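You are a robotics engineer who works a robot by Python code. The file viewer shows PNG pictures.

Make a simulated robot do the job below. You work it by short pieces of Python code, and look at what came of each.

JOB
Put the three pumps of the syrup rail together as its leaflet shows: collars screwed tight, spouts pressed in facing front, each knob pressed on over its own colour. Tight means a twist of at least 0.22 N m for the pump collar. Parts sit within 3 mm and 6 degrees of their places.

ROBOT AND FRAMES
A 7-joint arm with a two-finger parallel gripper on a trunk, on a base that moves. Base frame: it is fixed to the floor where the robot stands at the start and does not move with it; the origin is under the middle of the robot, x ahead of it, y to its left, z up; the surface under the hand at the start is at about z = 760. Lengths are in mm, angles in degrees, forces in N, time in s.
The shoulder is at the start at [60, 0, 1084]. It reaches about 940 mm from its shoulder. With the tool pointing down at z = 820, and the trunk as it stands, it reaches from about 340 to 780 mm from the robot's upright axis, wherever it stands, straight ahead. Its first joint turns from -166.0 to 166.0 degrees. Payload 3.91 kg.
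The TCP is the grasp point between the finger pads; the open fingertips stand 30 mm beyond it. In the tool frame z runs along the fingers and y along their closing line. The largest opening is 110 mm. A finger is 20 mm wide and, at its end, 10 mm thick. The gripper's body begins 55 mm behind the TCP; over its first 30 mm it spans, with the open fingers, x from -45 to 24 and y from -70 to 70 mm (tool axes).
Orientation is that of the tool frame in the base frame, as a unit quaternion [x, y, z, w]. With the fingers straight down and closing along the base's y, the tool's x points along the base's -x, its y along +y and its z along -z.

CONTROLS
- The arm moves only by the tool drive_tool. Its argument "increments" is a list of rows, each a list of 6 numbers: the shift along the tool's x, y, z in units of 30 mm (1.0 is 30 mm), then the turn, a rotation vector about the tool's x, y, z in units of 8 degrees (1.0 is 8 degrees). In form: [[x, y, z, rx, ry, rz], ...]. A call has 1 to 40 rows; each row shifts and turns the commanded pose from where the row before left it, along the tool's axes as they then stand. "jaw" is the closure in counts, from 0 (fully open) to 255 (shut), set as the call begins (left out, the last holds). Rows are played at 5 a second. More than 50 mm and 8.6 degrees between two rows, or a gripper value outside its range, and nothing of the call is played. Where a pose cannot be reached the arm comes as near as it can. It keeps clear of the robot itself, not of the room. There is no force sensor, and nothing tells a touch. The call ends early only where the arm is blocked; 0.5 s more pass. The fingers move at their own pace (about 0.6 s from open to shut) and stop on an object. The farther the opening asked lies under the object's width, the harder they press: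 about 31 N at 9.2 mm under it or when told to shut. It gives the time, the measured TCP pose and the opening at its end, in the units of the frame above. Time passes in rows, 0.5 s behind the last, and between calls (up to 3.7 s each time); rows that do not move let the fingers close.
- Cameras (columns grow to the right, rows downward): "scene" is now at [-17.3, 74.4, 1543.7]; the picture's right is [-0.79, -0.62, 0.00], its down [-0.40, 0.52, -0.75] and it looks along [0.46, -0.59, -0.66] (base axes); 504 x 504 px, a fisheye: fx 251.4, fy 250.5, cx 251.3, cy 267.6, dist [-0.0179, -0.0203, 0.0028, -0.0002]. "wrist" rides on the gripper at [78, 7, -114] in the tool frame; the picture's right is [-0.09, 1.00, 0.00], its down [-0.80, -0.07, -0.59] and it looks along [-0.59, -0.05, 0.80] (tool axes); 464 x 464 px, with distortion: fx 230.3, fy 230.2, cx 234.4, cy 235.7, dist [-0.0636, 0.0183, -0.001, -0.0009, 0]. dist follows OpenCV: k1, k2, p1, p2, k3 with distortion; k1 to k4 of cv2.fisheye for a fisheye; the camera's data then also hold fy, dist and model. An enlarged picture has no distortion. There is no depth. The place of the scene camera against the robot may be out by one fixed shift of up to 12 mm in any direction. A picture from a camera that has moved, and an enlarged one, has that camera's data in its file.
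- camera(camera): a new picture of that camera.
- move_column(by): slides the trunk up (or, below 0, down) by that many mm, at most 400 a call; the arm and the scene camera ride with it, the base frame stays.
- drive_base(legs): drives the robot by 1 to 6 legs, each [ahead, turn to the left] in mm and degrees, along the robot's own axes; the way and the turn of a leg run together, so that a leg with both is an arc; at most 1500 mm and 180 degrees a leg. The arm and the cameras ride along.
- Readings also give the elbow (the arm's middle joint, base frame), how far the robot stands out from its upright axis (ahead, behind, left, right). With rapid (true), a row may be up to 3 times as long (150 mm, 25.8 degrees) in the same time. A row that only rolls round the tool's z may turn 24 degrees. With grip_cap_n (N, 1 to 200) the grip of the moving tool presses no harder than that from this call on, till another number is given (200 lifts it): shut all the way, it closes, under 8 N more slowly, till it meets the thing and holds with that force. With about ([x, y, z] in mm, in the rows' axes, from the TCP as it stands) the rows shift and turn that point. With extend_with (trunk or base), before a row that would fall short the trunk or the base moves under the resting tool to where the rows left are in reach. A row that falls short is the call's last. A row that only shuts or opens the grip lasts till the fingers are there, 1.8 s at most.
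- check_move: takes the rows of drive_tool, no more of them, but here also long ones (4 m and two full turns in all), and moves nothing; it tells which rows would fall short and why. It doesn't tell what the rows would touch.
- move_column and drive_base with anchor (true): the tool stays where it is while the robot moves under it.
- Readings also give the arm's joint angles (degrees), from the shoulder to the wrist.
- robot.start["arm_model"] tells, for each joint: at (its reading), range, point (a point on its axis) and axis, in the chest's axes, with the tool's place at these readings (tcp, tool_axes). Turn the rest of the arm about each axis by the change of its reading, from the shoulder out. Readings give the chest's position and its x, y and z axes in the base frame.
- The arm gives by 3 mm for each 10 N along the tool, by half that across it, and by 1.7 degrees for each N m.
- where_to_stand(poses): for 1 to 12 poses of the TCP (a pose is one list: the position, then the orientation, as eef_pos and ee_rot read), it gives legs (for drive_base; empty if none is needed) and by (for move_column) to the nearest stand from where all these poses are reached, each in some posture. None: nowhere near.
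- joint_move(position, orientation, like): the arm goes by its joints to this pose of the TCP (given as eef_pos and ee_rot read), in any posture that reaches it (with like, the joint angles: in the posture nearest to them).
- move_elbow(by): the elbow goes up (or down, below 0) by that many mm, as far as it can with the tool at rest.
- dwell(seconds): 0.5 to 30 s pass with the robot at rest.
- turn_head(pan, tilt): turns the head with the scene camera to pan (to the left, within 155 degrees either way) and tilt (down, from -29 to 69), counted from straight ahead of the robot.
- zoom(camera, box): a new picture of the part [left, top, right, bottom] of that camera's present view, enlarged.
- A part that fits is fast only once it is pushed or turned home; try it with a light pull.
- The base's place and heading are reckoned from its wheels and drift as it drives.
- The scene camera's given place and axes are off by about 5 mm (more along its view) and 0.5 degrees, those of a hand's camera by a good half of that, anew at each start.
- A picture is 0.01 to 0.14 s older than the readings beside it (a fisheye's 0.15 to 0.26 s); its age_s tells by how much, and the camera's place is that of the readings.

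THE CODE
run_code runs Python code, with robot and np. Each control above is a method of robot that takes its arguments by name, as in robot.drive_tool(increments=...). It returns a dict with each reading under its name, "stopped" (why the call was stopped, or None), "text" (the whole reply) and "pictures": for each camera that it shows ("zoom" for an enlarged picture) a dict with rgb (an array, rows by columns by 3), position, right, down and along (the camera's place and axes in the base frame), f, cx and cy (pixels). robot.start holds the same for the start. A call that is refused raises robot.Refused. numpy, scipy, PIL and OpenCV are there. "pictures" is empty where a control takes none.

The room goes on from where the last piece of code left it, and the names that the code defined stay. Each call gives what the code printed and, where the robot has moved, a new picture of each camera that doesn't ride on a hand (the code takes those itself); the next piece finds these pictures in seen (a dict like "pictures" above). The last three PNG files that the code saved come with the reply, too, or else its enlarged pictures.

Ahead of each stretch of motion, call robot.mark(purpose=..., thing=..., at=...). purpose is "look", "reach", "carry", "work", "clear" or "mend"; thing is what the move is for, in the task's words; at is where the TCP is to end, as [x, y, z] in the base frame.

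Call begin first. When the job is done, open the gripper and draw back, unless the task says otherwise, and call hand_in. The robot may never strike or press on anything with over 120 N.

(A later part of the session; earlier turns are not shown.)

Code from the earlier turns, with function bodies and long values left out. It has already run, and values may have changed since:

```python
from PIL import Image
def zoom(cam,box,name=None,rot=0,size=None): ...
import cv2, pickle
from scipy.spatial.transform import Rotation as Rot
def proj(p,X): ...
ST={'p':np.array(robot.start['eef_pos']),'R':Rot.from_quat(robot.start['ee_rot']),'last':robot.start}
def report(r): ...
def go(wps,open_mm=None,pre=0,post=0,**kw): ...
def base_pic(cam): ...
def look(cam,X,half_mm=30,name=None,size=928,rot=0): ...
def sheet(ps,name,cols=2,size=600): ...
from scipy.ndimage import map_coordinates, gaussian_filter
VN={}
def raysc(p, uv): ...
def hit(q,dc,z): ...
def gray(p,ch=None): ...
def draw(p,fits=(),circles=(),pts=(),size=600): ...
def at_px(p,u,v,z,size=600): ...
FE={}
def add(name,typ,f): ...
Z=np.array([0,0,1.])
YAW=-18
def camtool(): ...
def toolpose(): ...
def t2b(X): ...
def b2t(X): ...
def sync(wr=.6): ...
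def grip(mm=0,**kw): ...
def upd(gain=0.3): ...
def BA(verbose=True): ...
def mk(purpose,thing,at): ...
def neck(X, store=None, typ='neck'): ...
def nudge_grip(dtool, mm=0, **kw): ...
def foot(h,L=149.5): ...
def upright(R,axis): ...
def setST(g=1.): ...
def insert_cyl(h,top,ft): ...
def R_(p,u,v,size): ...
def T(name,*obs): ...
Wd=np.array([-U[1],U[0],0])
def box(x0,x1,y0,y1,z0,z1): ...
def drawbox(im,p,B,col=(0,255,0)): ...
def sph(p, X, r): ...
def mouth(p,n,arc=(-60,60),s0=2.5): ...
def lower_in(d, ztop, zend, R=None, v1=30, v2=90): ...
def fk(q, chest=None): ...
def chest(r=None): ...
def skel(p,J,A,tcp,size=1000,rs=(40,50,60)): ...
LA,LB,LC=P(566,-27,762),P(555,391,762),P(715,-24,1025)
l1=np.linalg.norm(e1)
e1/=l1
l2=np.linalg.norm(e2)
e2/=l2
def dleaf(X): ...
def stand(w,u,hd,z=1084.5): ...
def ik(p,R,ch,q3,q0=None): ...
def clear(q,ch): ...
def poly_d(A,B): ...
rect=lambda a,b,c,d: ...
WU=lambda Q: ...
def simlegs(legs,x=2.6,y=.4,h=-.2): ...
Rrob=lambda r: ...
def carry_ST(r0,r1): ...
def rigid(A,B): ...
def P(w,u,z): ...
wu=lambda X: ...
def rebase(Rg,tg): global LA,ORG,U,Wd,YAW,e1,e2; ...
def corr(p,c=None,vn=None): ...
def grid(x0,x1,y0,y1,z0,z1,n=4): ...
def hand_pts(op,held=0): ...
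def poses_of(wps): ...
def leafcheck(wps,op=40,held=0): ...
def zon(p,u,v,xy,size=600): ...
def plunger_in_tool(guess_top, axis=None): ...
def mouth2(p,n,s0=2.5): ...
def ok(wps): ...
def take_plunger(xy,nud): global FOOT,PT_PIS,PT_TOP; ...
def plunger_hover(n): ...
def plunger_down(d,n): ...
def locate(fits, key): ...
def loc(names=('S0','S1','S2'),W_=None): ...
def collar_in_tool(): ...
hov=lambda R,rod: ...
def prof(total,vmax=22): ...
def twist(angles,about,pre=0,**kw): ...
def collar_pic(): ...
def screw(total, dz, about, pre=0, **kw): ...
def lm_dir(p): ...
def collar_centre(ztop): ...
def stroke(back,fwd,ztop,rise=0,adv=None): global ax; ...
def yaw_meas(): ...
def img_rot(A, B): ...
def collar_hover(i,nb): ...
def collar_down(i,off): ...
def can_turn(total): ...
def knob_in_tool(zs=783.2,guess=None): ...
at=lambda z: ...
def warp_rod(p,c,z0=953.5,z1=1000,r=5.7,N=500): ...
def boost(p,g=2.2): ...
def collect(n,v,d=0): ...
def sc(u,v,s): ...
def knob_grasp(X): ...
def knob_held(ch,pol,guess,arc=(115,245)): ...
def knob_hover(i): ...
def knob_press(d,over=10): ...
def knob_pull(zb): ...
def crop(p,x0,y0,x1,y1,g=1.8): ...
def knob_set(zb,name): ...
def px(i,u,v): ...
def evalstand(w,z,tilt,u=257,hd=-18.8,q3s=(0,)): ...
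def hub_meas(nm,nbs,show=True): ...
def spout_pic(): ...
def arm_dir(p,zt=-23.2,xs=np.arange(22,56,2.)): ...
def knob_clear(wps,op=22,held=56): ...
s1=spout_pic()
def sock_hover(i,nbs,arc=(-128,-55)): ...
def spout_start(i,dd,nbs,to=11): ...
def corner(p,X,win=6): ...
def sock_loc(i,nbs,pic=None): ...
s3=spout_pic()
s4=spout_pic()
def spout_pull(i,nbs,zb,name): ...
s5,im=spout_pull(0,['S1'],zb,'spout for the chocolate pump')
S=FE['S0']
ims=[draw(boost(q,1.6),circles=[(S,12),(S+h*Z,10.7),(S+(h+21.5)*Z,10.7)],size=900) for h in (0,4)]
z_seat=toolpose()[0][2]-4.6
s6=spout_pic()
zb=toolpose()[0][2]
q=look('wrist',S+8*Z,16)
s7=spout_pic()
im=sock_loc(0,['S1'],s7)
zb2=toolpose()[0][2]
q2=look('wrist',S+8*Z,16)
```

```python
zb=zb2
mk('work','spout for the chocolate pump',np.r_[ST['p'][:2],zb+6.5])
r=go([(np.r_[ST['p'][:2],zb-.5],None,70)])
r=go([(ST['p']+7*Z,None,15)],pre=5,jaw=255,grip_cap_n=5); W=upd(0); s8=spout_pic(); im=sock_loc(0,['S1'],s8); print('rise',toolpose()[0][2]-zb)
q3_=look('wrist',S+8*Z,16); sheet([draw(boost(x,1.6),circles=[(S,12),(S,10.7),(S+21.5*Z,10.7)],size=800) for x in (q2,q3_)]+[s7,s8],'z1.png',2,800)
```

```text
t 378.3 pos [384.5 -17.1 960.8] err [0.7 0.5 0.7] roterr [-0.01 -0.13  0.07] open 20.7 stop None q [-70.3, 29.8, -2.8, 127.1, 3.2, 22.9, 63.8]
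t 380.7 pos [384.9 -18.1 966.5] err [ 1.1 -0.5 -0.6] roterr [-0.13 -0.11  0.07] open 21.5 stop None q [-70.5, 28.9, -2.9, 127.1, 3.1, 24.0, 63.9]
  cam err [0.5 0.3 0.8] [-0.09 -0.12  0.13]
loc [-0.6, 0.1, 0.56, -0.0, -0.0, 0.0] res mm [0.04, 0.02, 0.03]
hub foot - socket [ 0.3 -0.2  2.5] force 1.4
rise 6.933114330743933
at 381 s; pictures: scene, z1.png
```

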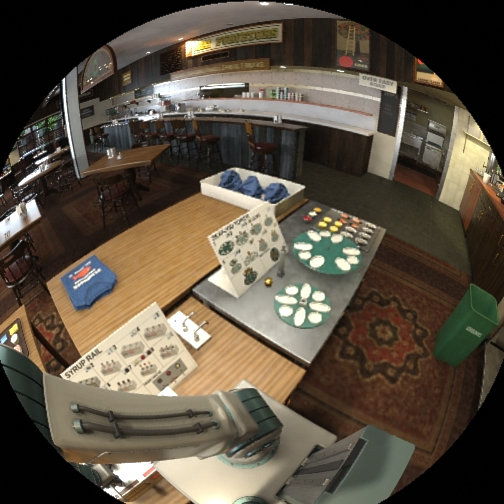

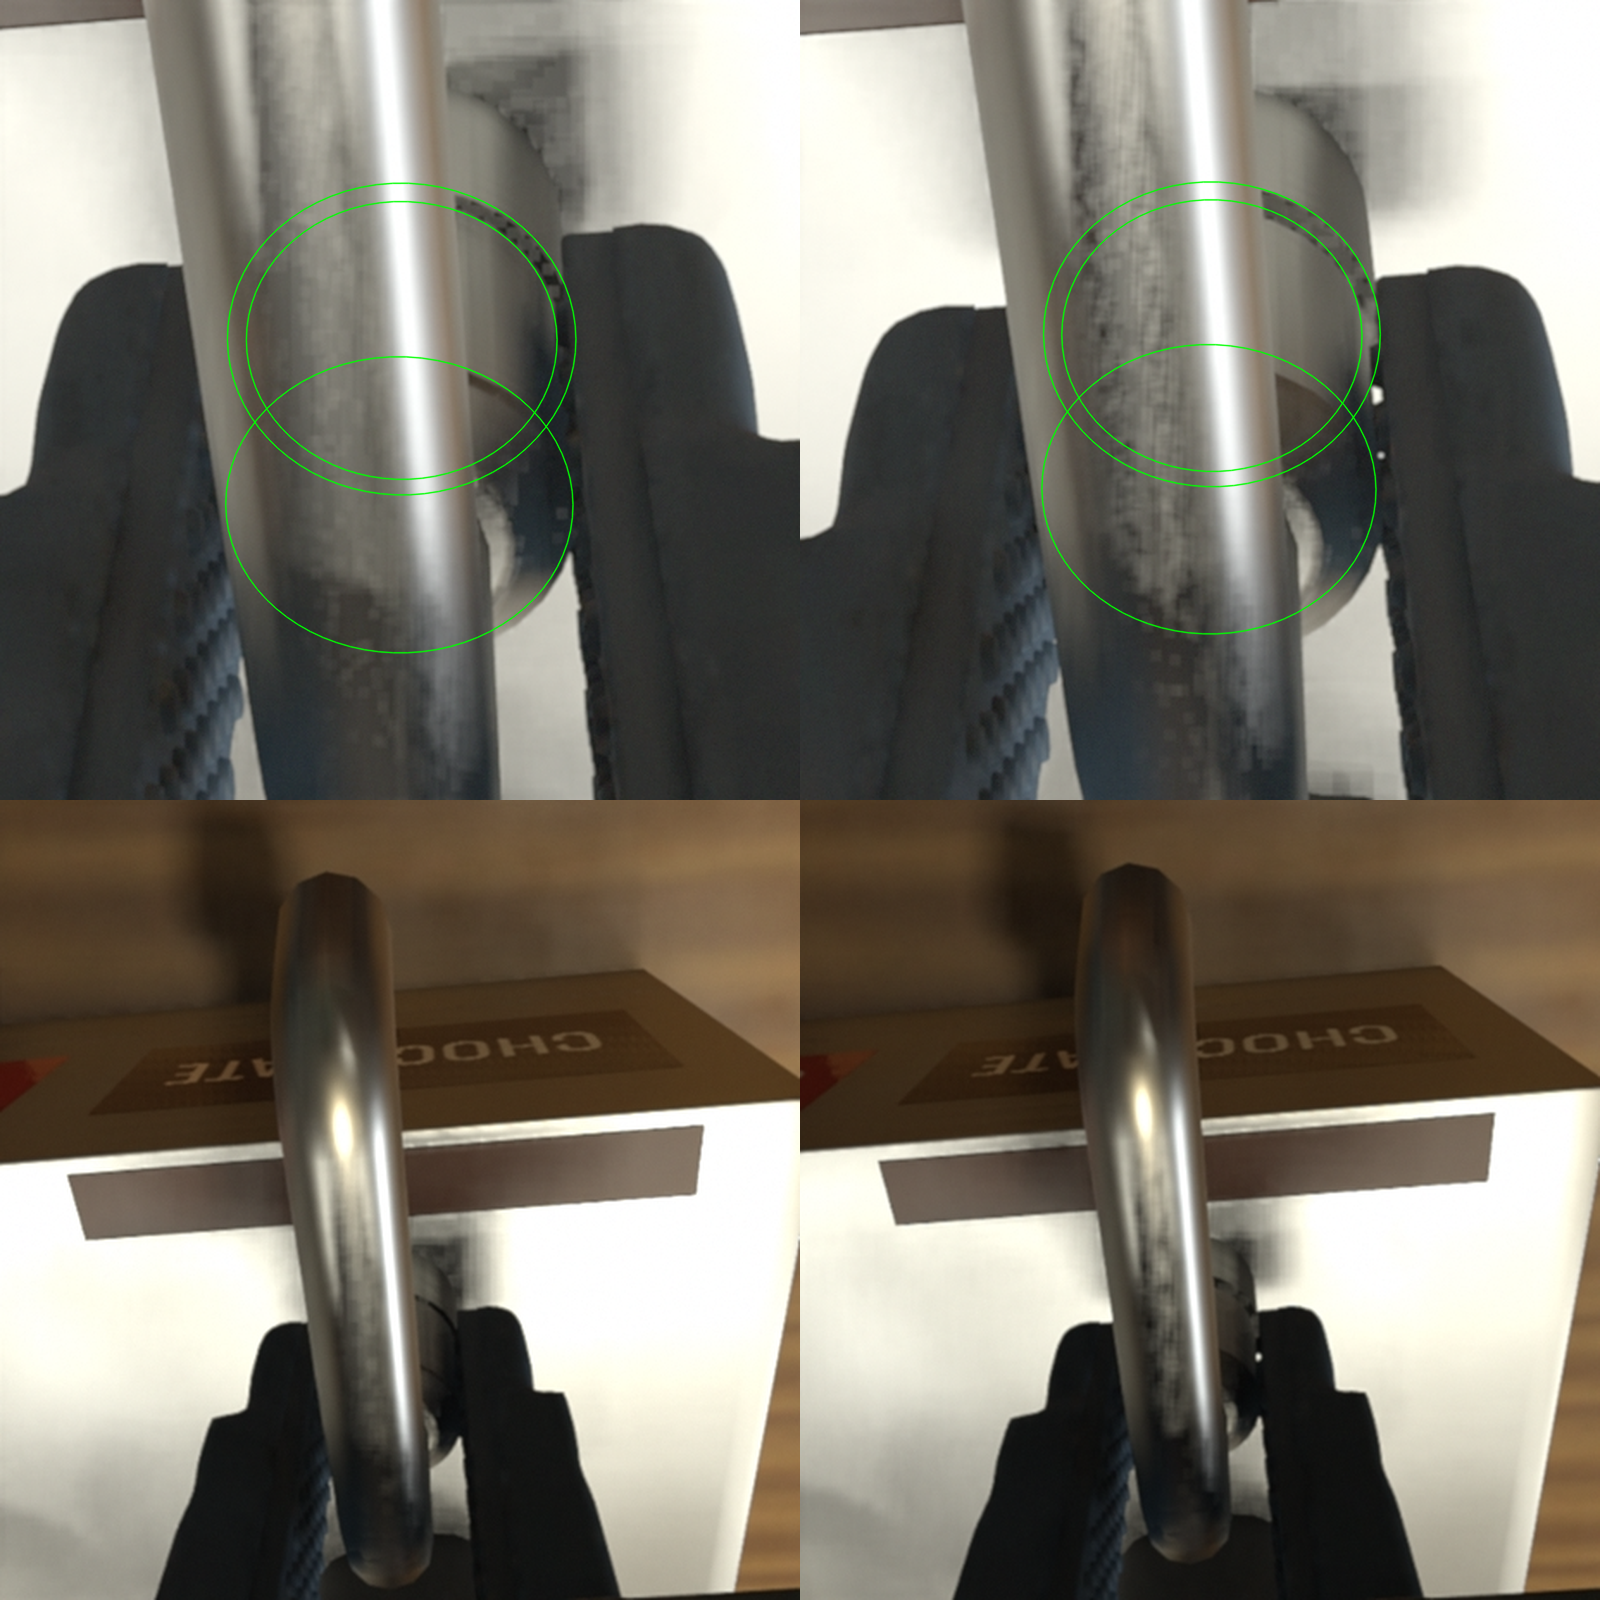

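```python
r=grip(30,grip_cap_n=200); W=upd(0); s9=spout_pic(); im=sock_loc(0,['S1'],s9)
q4_=look('wrist',S+8*Z,16); sheet([draw(boost(x,1.6),circles=[(S,12),(S,10.7),(S+21.5*Z,10.7)],size=800) for x in (q3_,q4_)]+[s8,s9],'z1.png',2,800)
```

```text
t 381.2 pos [385.  -17.9 966.4] err [ 1.2 -0.3 -0.7] roterr [-0.13 -0.11  0.07] open 30.6 stop None q [-70.5, 28.9, -3.0, 127.1, 3.1, 24.0, 64.0]
  cam err [0.5 0.6 0.8] [-0.1  -0.14  0.14]
loc [-0.79, -0.07, 0.58, -0.0, -0.01, 0.01] res mm [0.02, 0.03, 0.01]
hub foot - socket [ 0.2 -0.3  2.3] force 0.8
at 381 s; pictures: scene, z1.png
```

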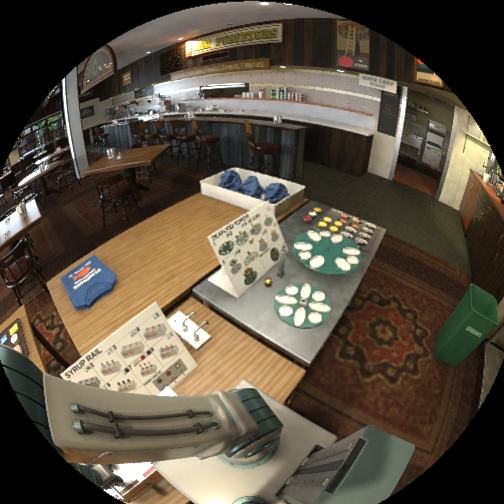

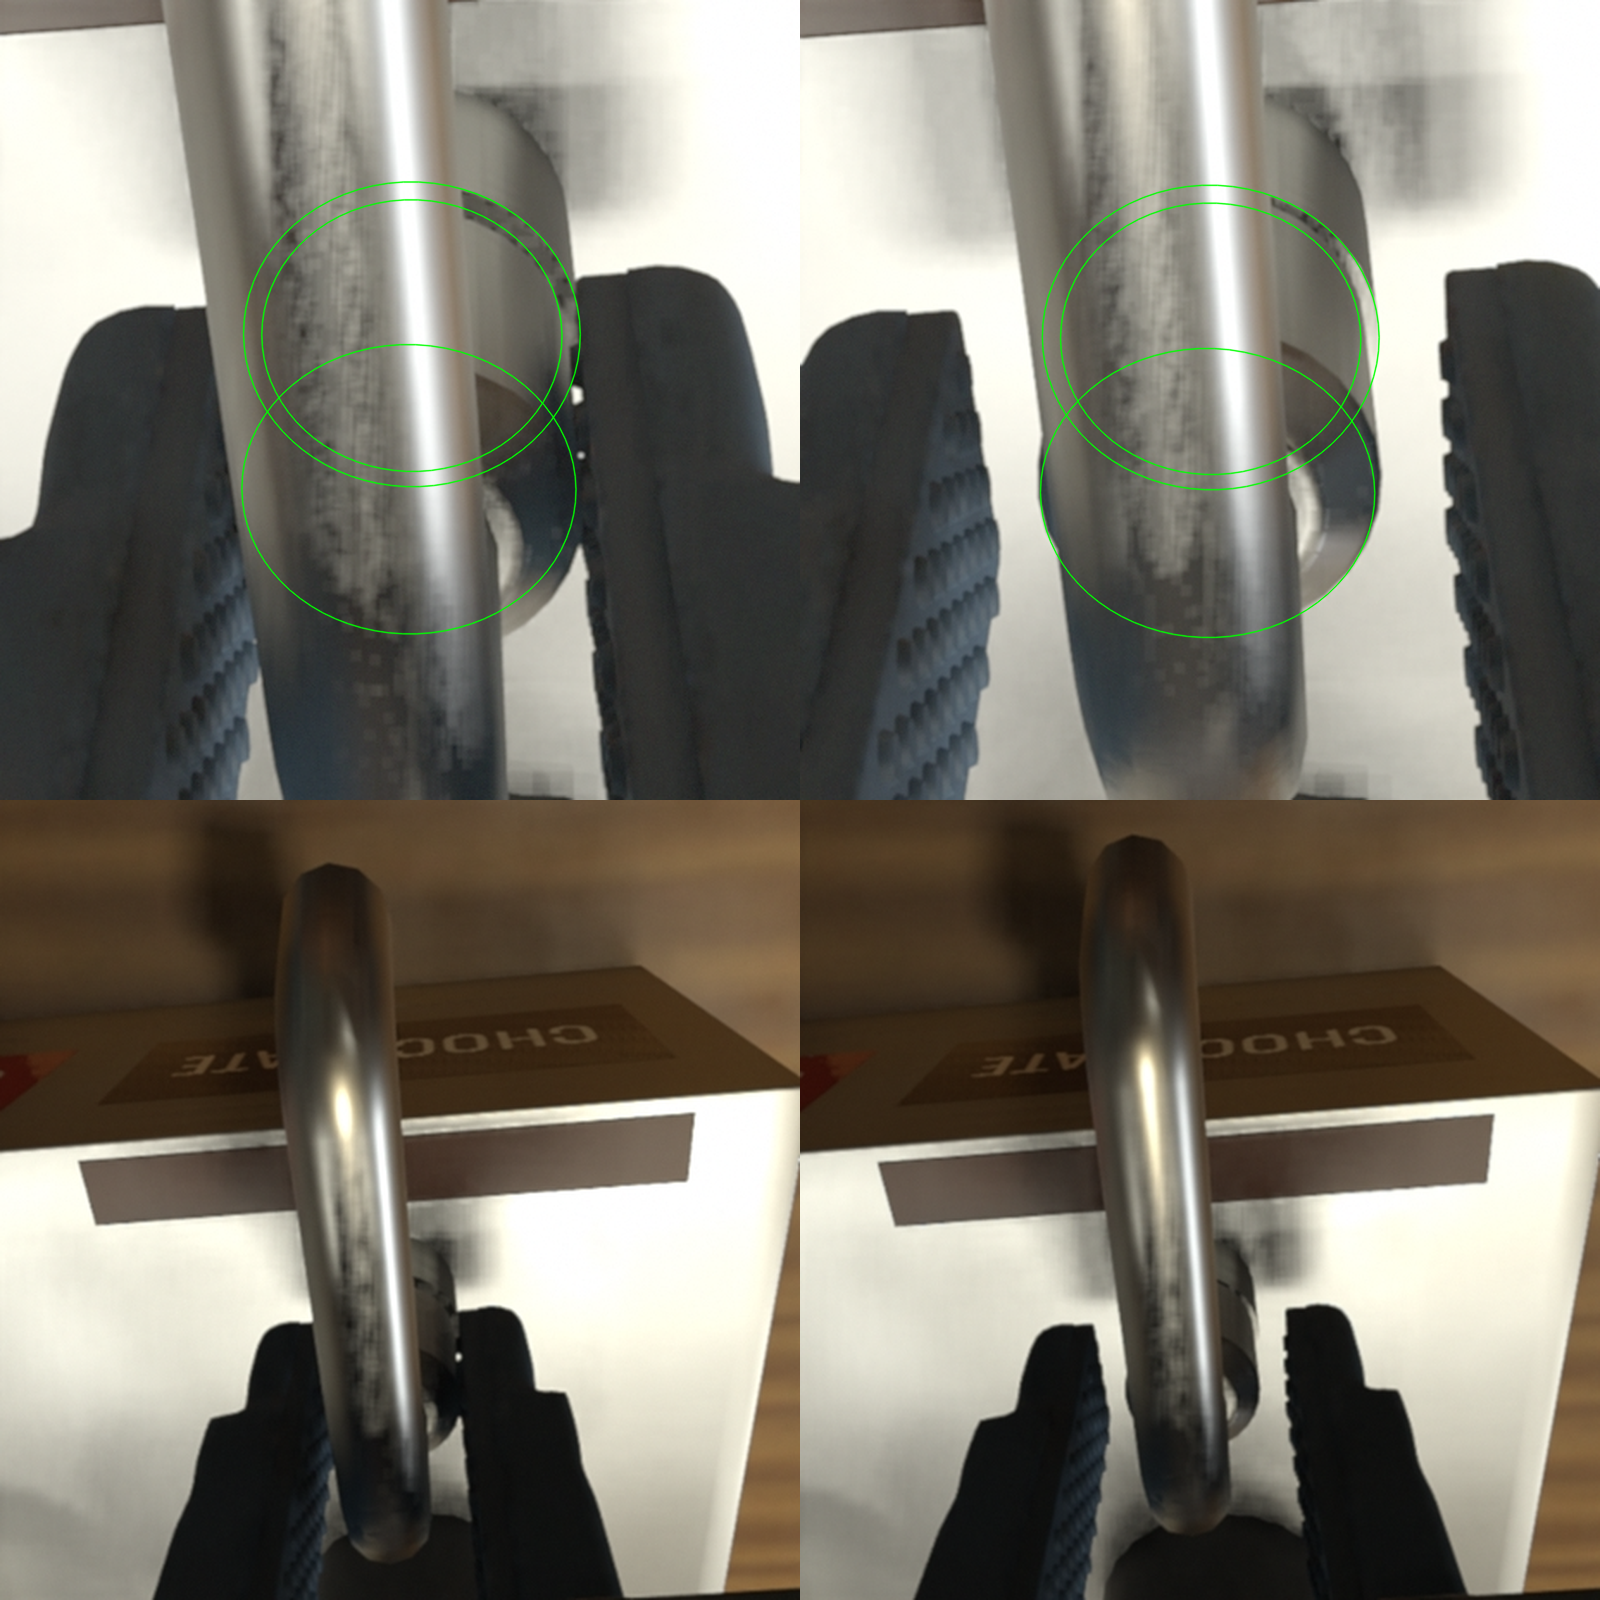

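```python
for nm in ['L1','L2','L3','L']:
    v=globals()[nm]; print(nm,type(v),(v['rgb'].shape,v.get('t')) if isinstance(v,dict) and 'rgb' in v else None)
def leafpt(a,b): return LA+e1*l1*a+e2*l2*b
s=dict(base_pic('scene'),cam='scene',t=ST['last']['time'])
def flat(p,a0,a1,b0,b1,n=900):
    A,B=np.meshgrid(np.linspace(a0,a1,n),np.linspace(b1,b0,int(n*(b1-b0)*l2/((a1-a0)*l1)))); X=LA+A[...,None]*e1*l1+B[...,None]*e2*l2
    u=proj(corr(p),X.reshape(-1,3)).reshape(A.shape+(2,)).astype(np.float32); return cv2.remap(p['rgb'],u[...,0],u[...,1],cv2.INTER_CUBIC)
c=proj(corr(s),leafpt(.8,.3)); z_=zoom('scene',[int(c[0])-26,int(c[1])-26,int(c[0])+26,int(c[1])+26]); z_['cam']='scene'; z_['t']=s['t']
Image.fromarray(flat(z_,.48,1,0,.6,1400)).save('z1.png')
```

```text
L1 <class 'dict'> ((504, 504, 3), 3.3)
L2 <class 'dict'> ((504, 504, 3), 3.3)
L3 <class 'dict'> ((504, 504, 3), 3.3)
L <class 'float'> None
at 381 s; pictures: z1.png
```

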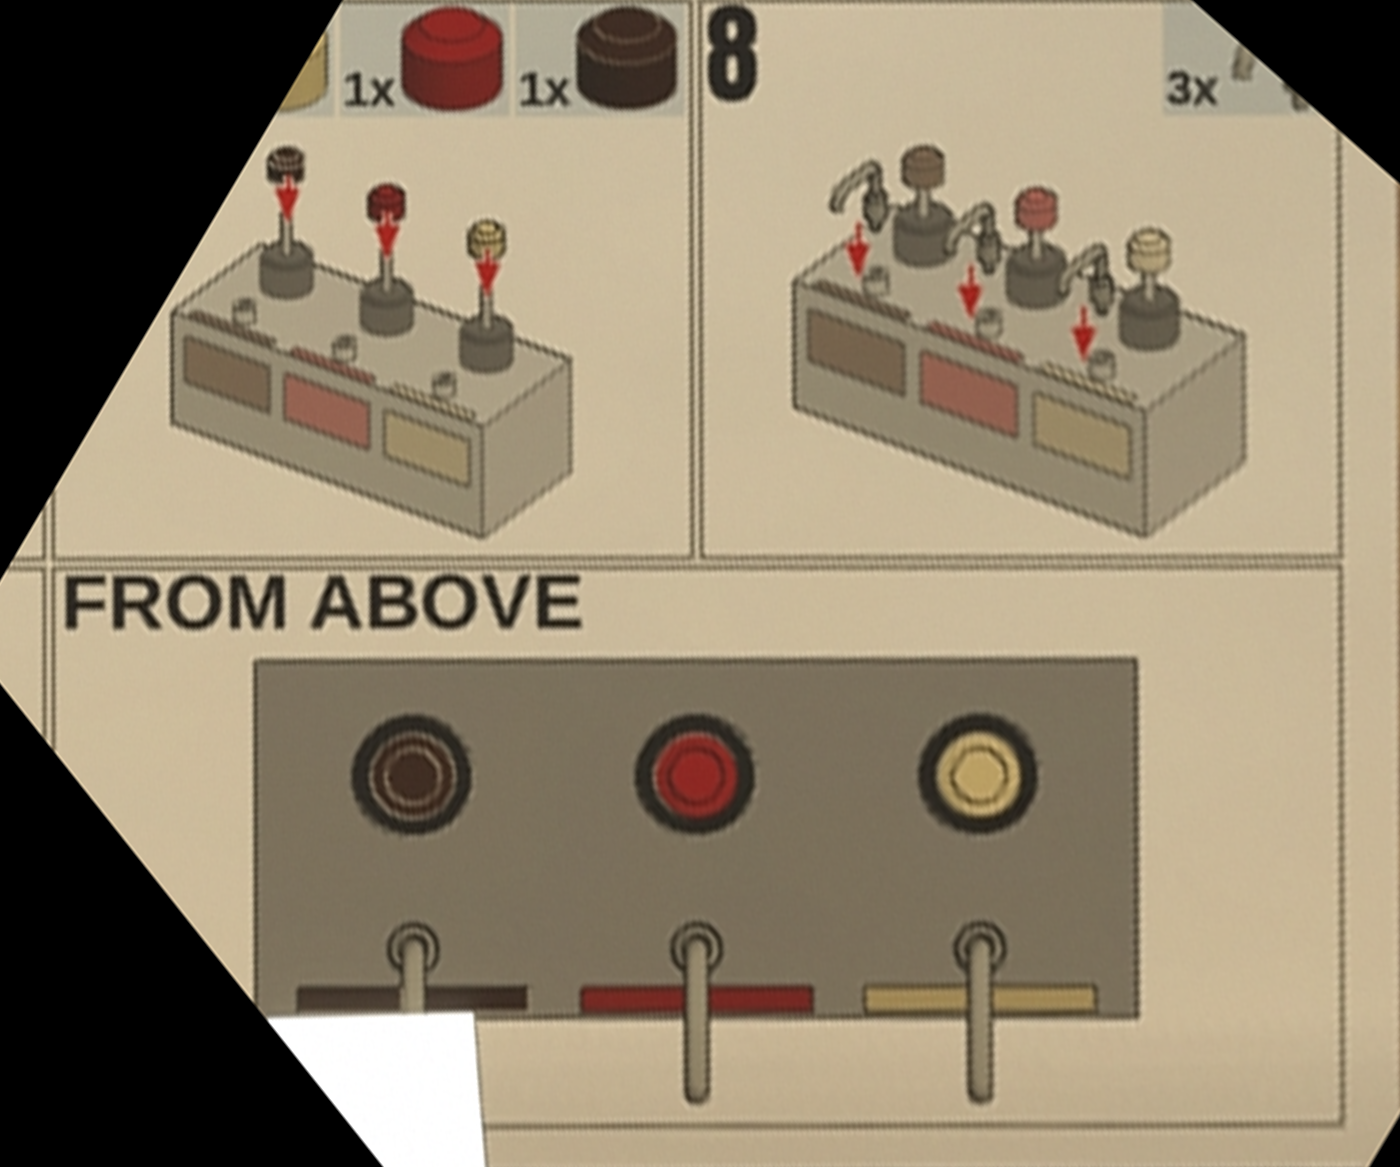

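```python
ST['p']=ST['p']+np.r_[0,0,toolpose()[0][2]-ST['p'][2]]
z_seat=926.6+34.6; d=-.6*Wd
mk('mend','spout for the chocolate pump',np.r_[ST['p'][:2],z_seat])
r=go([(np.r_[(ST['p']+d)[:2],z_seat],None,40)])
r=grip(0)
r=go([(ST['p']-10.5*Z,None,22)]); W=upd(0); s10=spout_pic(); HT=np.array([0,0,34.6])
im=sock_loc(0,['S1'],s10); zb=toolpose()[0][2]
q5_=look('wrist',S+8*Z,16); sheet([draw(boost(x,1.6),circles=[(S,12),(S,10.7),(S+21.5*Z,10.7)],size=800) for x in (q2,q5_)]+[s7,s10],'z1.png',2,800)
```

```text
t 381.8 pos [384.5 -17.3 961.3] err [1.2 0.1 0.1] roterr [-0.13 -0.11  0.07] open 30.6 stop None q [-70.5, 29.8, -2.8, 127.0, 3.2, 23.1, 63.9]
t 382.4 pos [383.8 -17.7 959.9] err [ 0.5 -0.3 -1.3] roterr [0.13 0.08 0.18] open 20.5 stop None q [-70.2, 29.8, -2.6, 127.1, 3.4, 23.0, 63.7]
t 383.3 pos [383.8 -17.8 959.7] err [ 0.5 -0.4  9. ] roterr [ 0.08 -0.26  0.07] open 20.5 stop None q [-70.3, 30.1, -2.7, 126.9, 3.3, 22.9, 63.8]
  cam err [ 1.   1.3 11.3] [ 0.16 -0.1   0.01]
loc [0.21, 0.83, -1.97, 0.02, 0.1, 0.04] res mm [0.3, 0.26, 1.55]
hub foot - socket [-1.  -2.7  2.9] force 44.4
at 383 s; pictures: scene, z1.png
```

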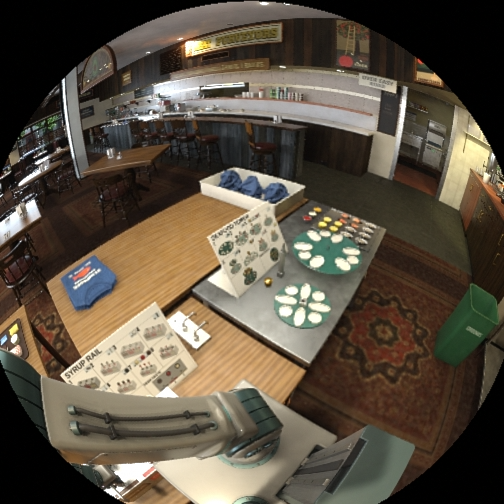

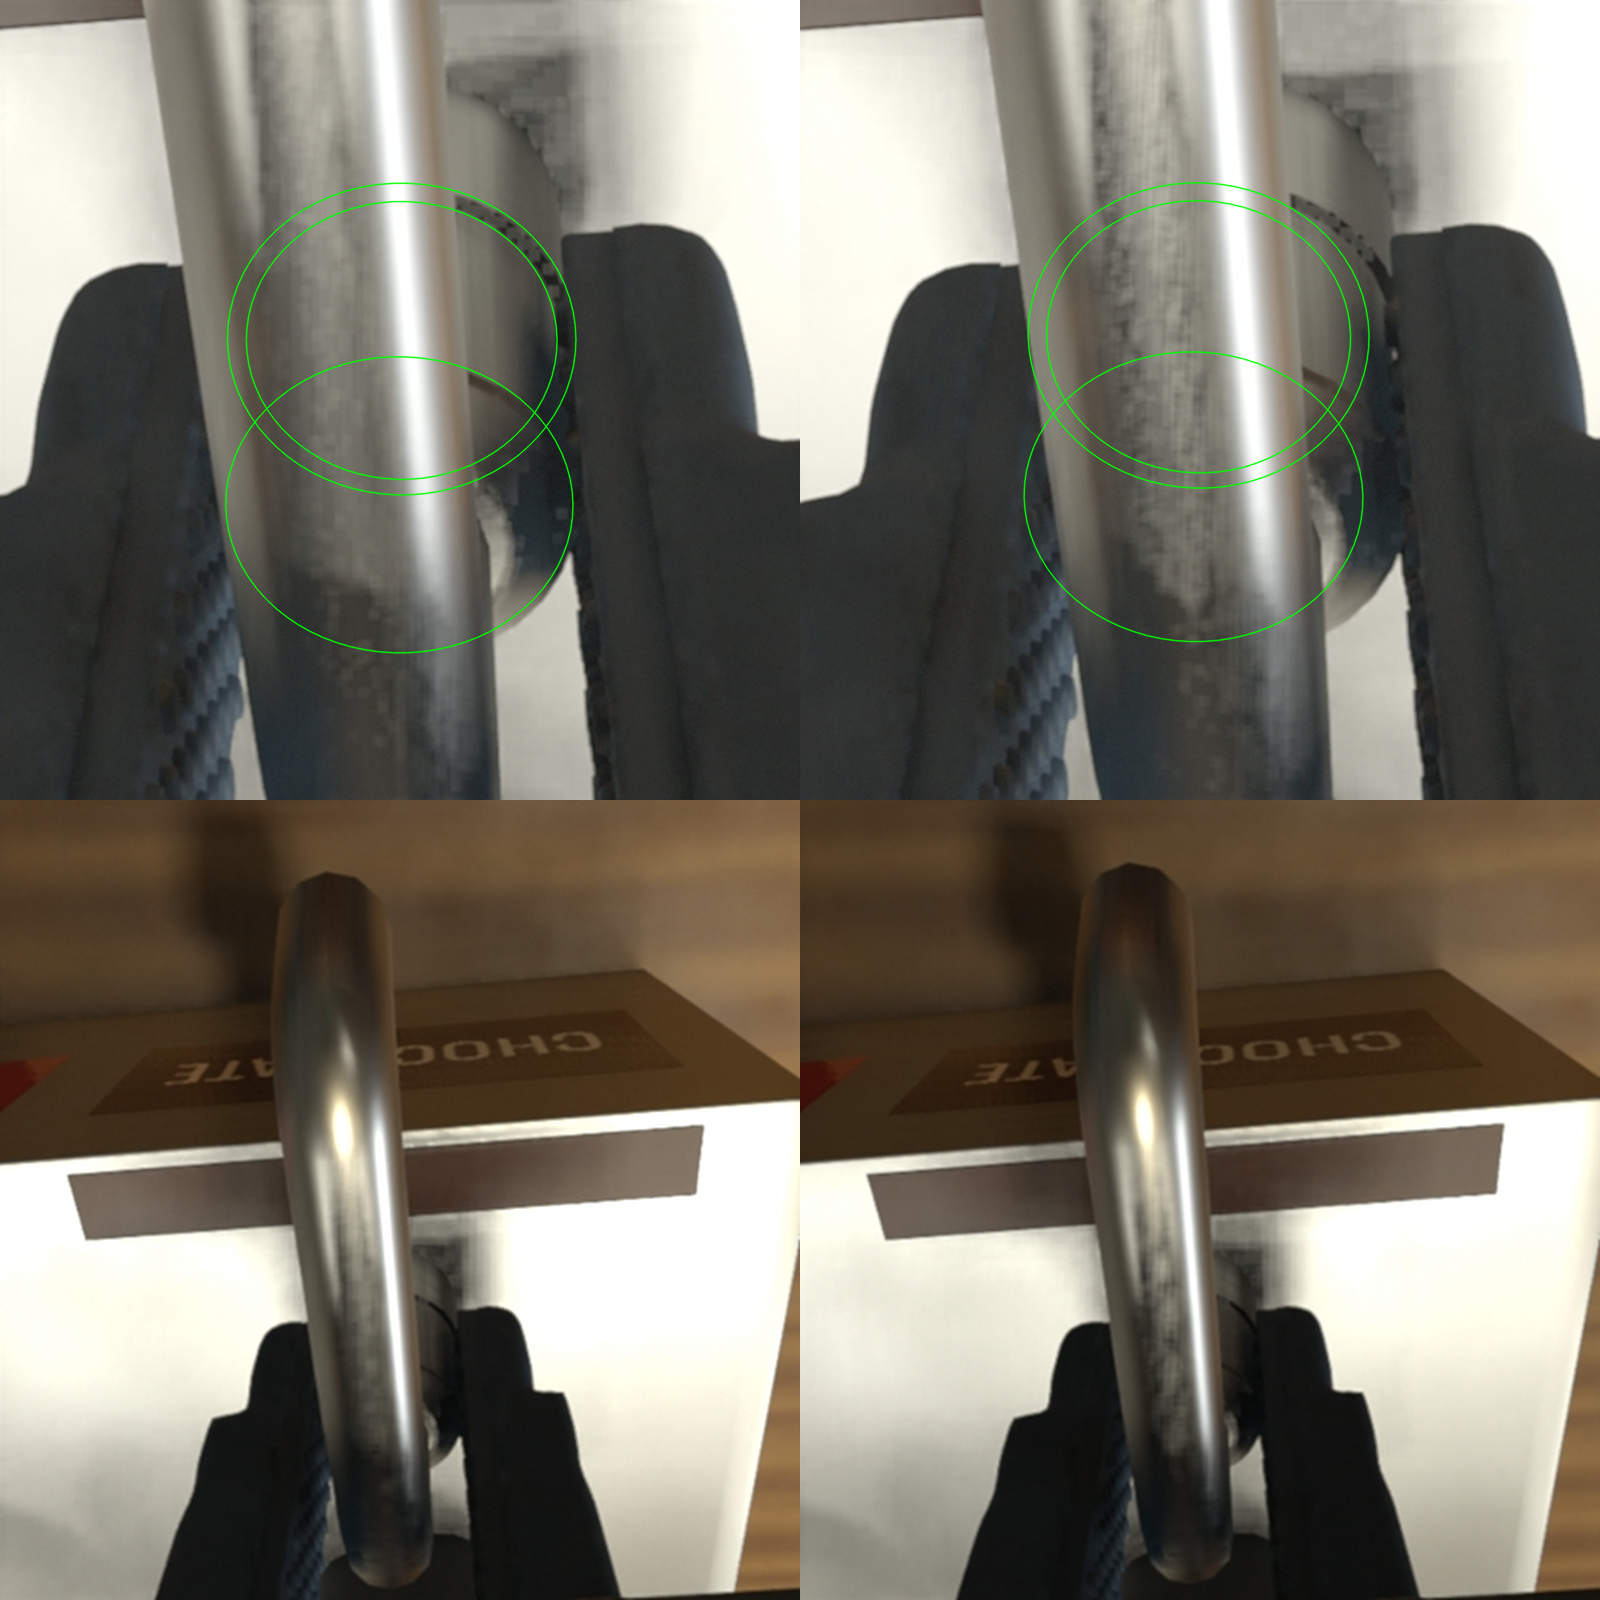

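```python
VN.pop(('wrist',ST['last']['time']),None); zb=960.6
mk('clear','spout for the chocolate pump',np.r_[ST['p'][:2],zb])
r=go([(np.r_[ST['p'][:2],zb-1],None,70)])
r=grip(30); W=upd(0); s11=spout_pic()
def corner(p,X,win=6):
    q=corr(p); u=proj(q,X); g=gray(p).astype(np.float32); best=None
    E=cv2.cornerMinEigenVal(g,5,3); x,y=np.round(u).astype(int); sub=E[y-8:y+9,x-8:x+9]; j,i=np.unravel_index(np.argmax(sub),sub.shape)
    c=cv2.cornerSubPix(g,np.array([[[x-8+i,y-8+j]]],np.float32),(4,4),(1,1),(cv2.TERM_CRITERIA_EPS+cv2.TERM_CRITERIA_MAX_ITER,40,.01))[0,0]
    return dict(p=p,c=hit(q,raysc(p,np.array([c],float)),X[2])[0],uv=np.array([c]))
im=sock_loc(0,['S1'],s11)
q6_=look('wrist',S+8*Z,16); sheet([draw(boost(x,1.6),circles=[(S,12),(S,10.7),(S+21.5*Z,10.7)],size=800) for x in (q4_,q6_)]+[s10,s11],'z1.png',2,800)
```

```text
t 383.9 pos [383.8 -17.7 959.6] err [ 0.5 -0.3  0. ] roterr [ 0.12 -0.04  0.07] open 20.5 stop None q [-70.5, 29.8, -2.9, 127.1, 3.2, 22.9, 63.9]
t 384.6 pos [382.1 -17.4 959.6] err [-1.2  0.   0. ] roterr [ 0.12 -0.04  0.07] open 29.8 stop None q [-70.6, 30.0, -2.8, 127.3, 3.3, 22.5, 64.0]
  cam err [ 0.4 -0.3 -1. ] [ 0.06 -0.17  0.05]
loc [-0.46, -0.63, -0.88, 0.02, -0.01, -0.06] res mm [0.12, 0.01, 0.1]
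hub foot - socket [-1.6  0.  -2.3] force -2.3
at 385 s; pictures: scene, z1.png
```

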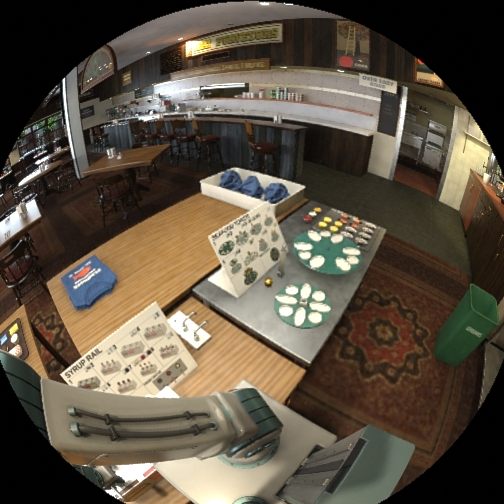

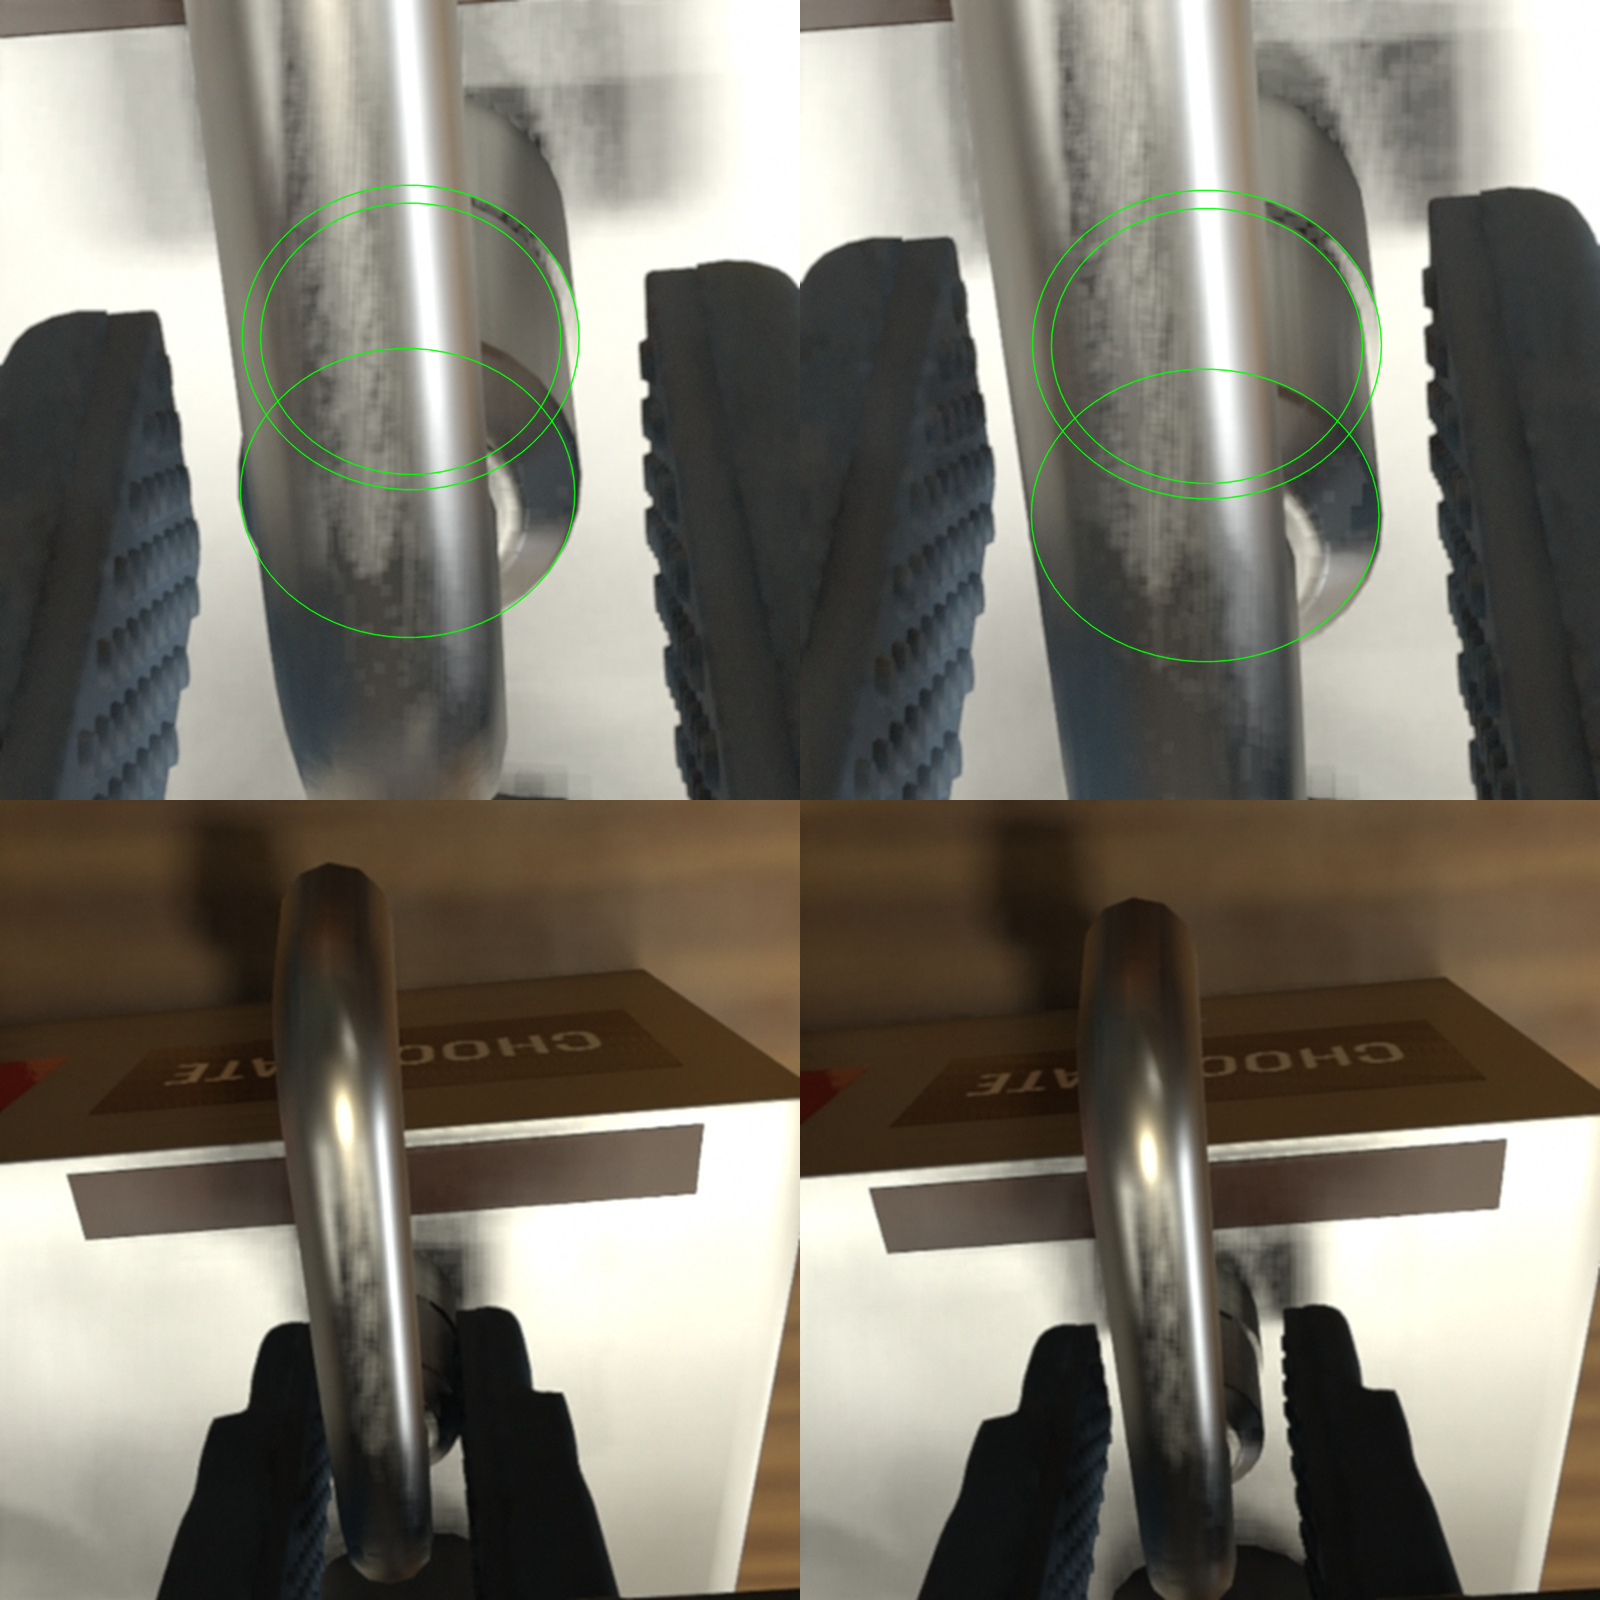

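```python
def nose(p_,u0=None):
    N=p_['rgb'].shape[0]; k_=N/620; rgbc=gaussian_filter(p_['rgb'][:,int(252*k_):int(262*k_)].astype(float).mean(1),(.7,0)); d_=np.linalg.norm(np.gradient(rgbc,axis=0),axis=1)
    lo,hi=int(15*k_),int(85*k_); a=np.argmax(d_[lo:hi])+lo; return at_px(p_,257*k_,a,FE['S0'][2]+38.1,N)
for nm,p_ in [('pressed1',s4),('pressed2',s7),('loose',s9),('now',s11)]: print(nm,wu(nose(p_))-wu(S))
tp,Rr=toolpose(); a_,fa=arm_dir(s11,zt=tp[2]-(926.6+59.1),xs=np.arange(34,56,2.))
yw=np.degrees(np.arctan2(*Rr.apply([-1,0,0])[[1,0]])); print('tool yaw - rail',yw-YAW)
p0=ST['p'].copy(); e_=np.r_[p0[:2],1078]
mk('clear','spout for the chocolate pump',e_)
wps=[(p0+20*Z,None,100),(e_,None,200)]; ok(wps)
r0=go(wps,open_mm=46); W=upd(0.3); loc(('S1','S2'))
q=look('wrist',S+35*Z-25*Wd,55); sheet([W,q,draw(s11,[fa])],'z1.png',3,620)
```

```text
pressed1 [-72.8   0.1  38.1]
pressed2 [-72.4  -0.2  38.1]
loose [-75.4  -0.3  38.1]
now [-72.4   0.2  38.1]
arm: y0 -1.31 slope 0.68 deg; from hub -1.52 deg; width 10.6
tool yaw - rail 0.5052147490611105
6 every row is in reach
t 386.2 pos [ 381.7  -16.7 1078.3] err [-1.6  0.7  0.3] roterr [ 0.12 -0.04  0.07] open 45.8 stop None q [-71.8, 14.7, -4.0, 123.9, 1.3, 41.3, 65.9]
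  cam err [-0.1  0.6  0.4] [ 0.13 -0.19  0.18]
  S1 off [0.8 0.6] rms 0.02 n 72;  S2 off [0.9 0.7] rms 0.04 n 66;
loc [-0.6, -0.3, -0.3, 0.01, -0.04, 0.01] res mm [0.0, 0.03]
at 386 s; pictures: scene, z1.png
```

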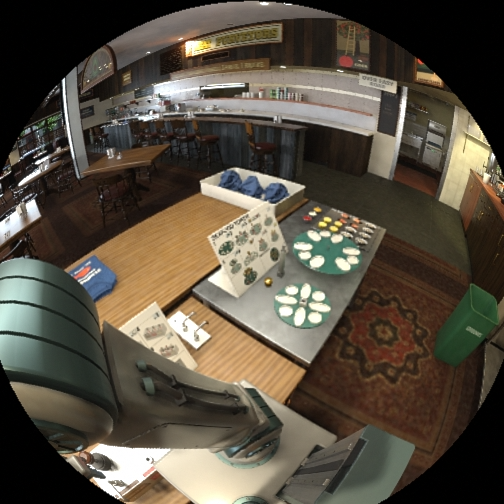

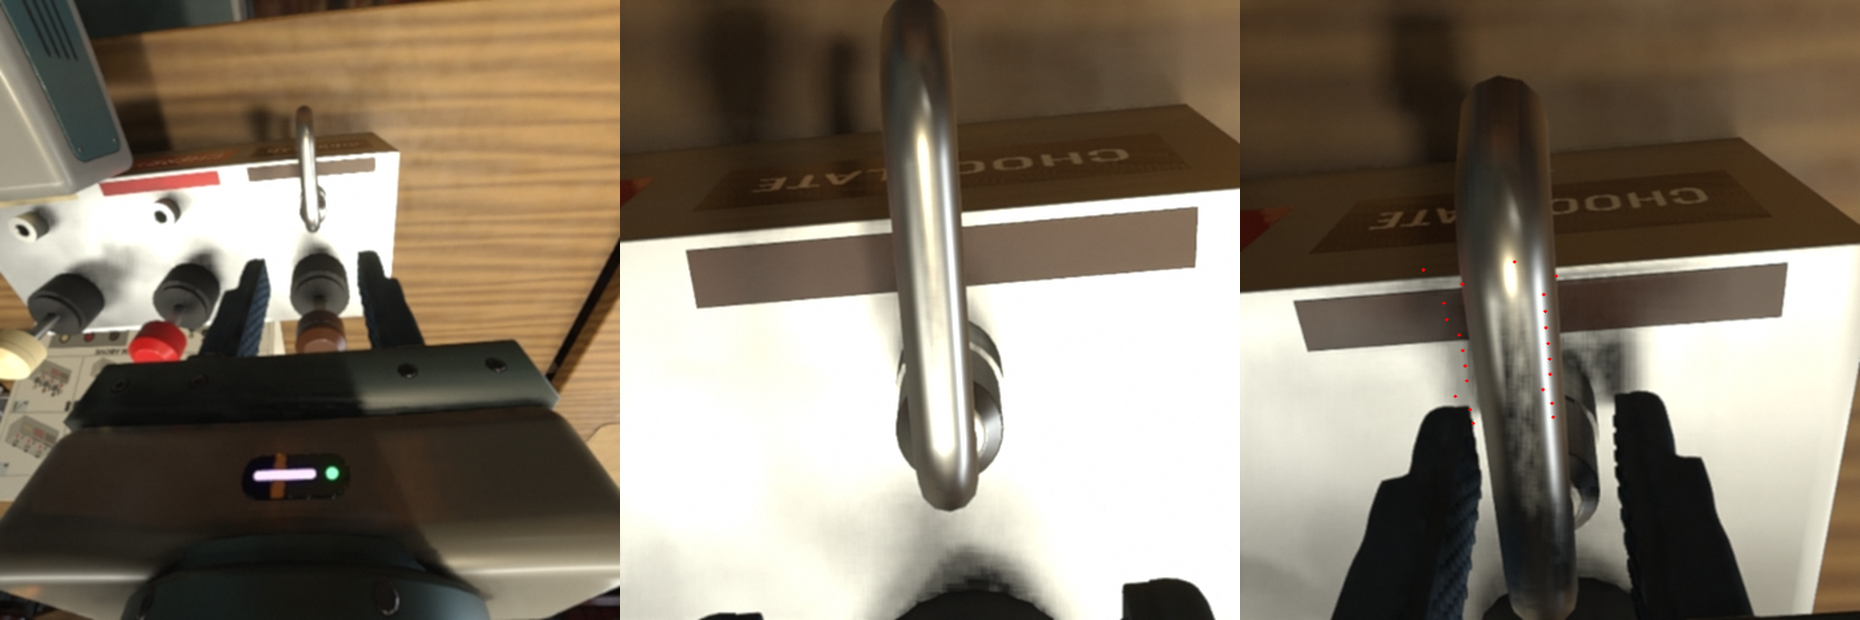

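```python
KV1=[look('wrist',np.r_[FE['H%d'%i][:2],1003],26) for i in range(3)]
mk('reach','spout for the cherry pump',ST['p']-135*Wd)
c_0=chest(); r1=robot.drive_base(legs=[[-135,0]]); report(r1); c_1=chest(r1)
ST['p']=.5*(toolpose()[0]+np.array(r1['eef_pos'])); ST['R']=Rot.concatenate([toolpose()[1],Rot.from_quat(r1['ee_rot'])]).mean()
print(wu(c_1[0]),r1['robot x, y, heading'])
W=upd(0); ims=[]
for nm in ['S1','S2']:
    q=look('wrist',FE[nm],16); ims.append(draw(q,circles=[(FE[nm],6.2),(FE[nm],12)]))
sheet([W]+ims+[draw(k_,circles=[(np.r_[FE['H%d'%i][:2],z],19.5) for z in (996.3,1018.2)]) for i,k_ in enumerate(KV1)],'z1.png',3,600)
```

```text
t 387.7 pos [ 251.5   29.2 1077.7] err [-131.5   46.4   -0.4] roterr [ 0.06 -0.11  0.03] open 45.8 stop None q [-71.8, 14.7, -4.0, 123.9, 1.3, 41.3, 65.9]
[  20.1  255.4 1162.1] [-61.0, -252.0, -18.7]
  cam err [ 0.7 -0.9  0.7] [-0.01  0.02  0.01]
at 388 s; pictures: scene, z1.png
```

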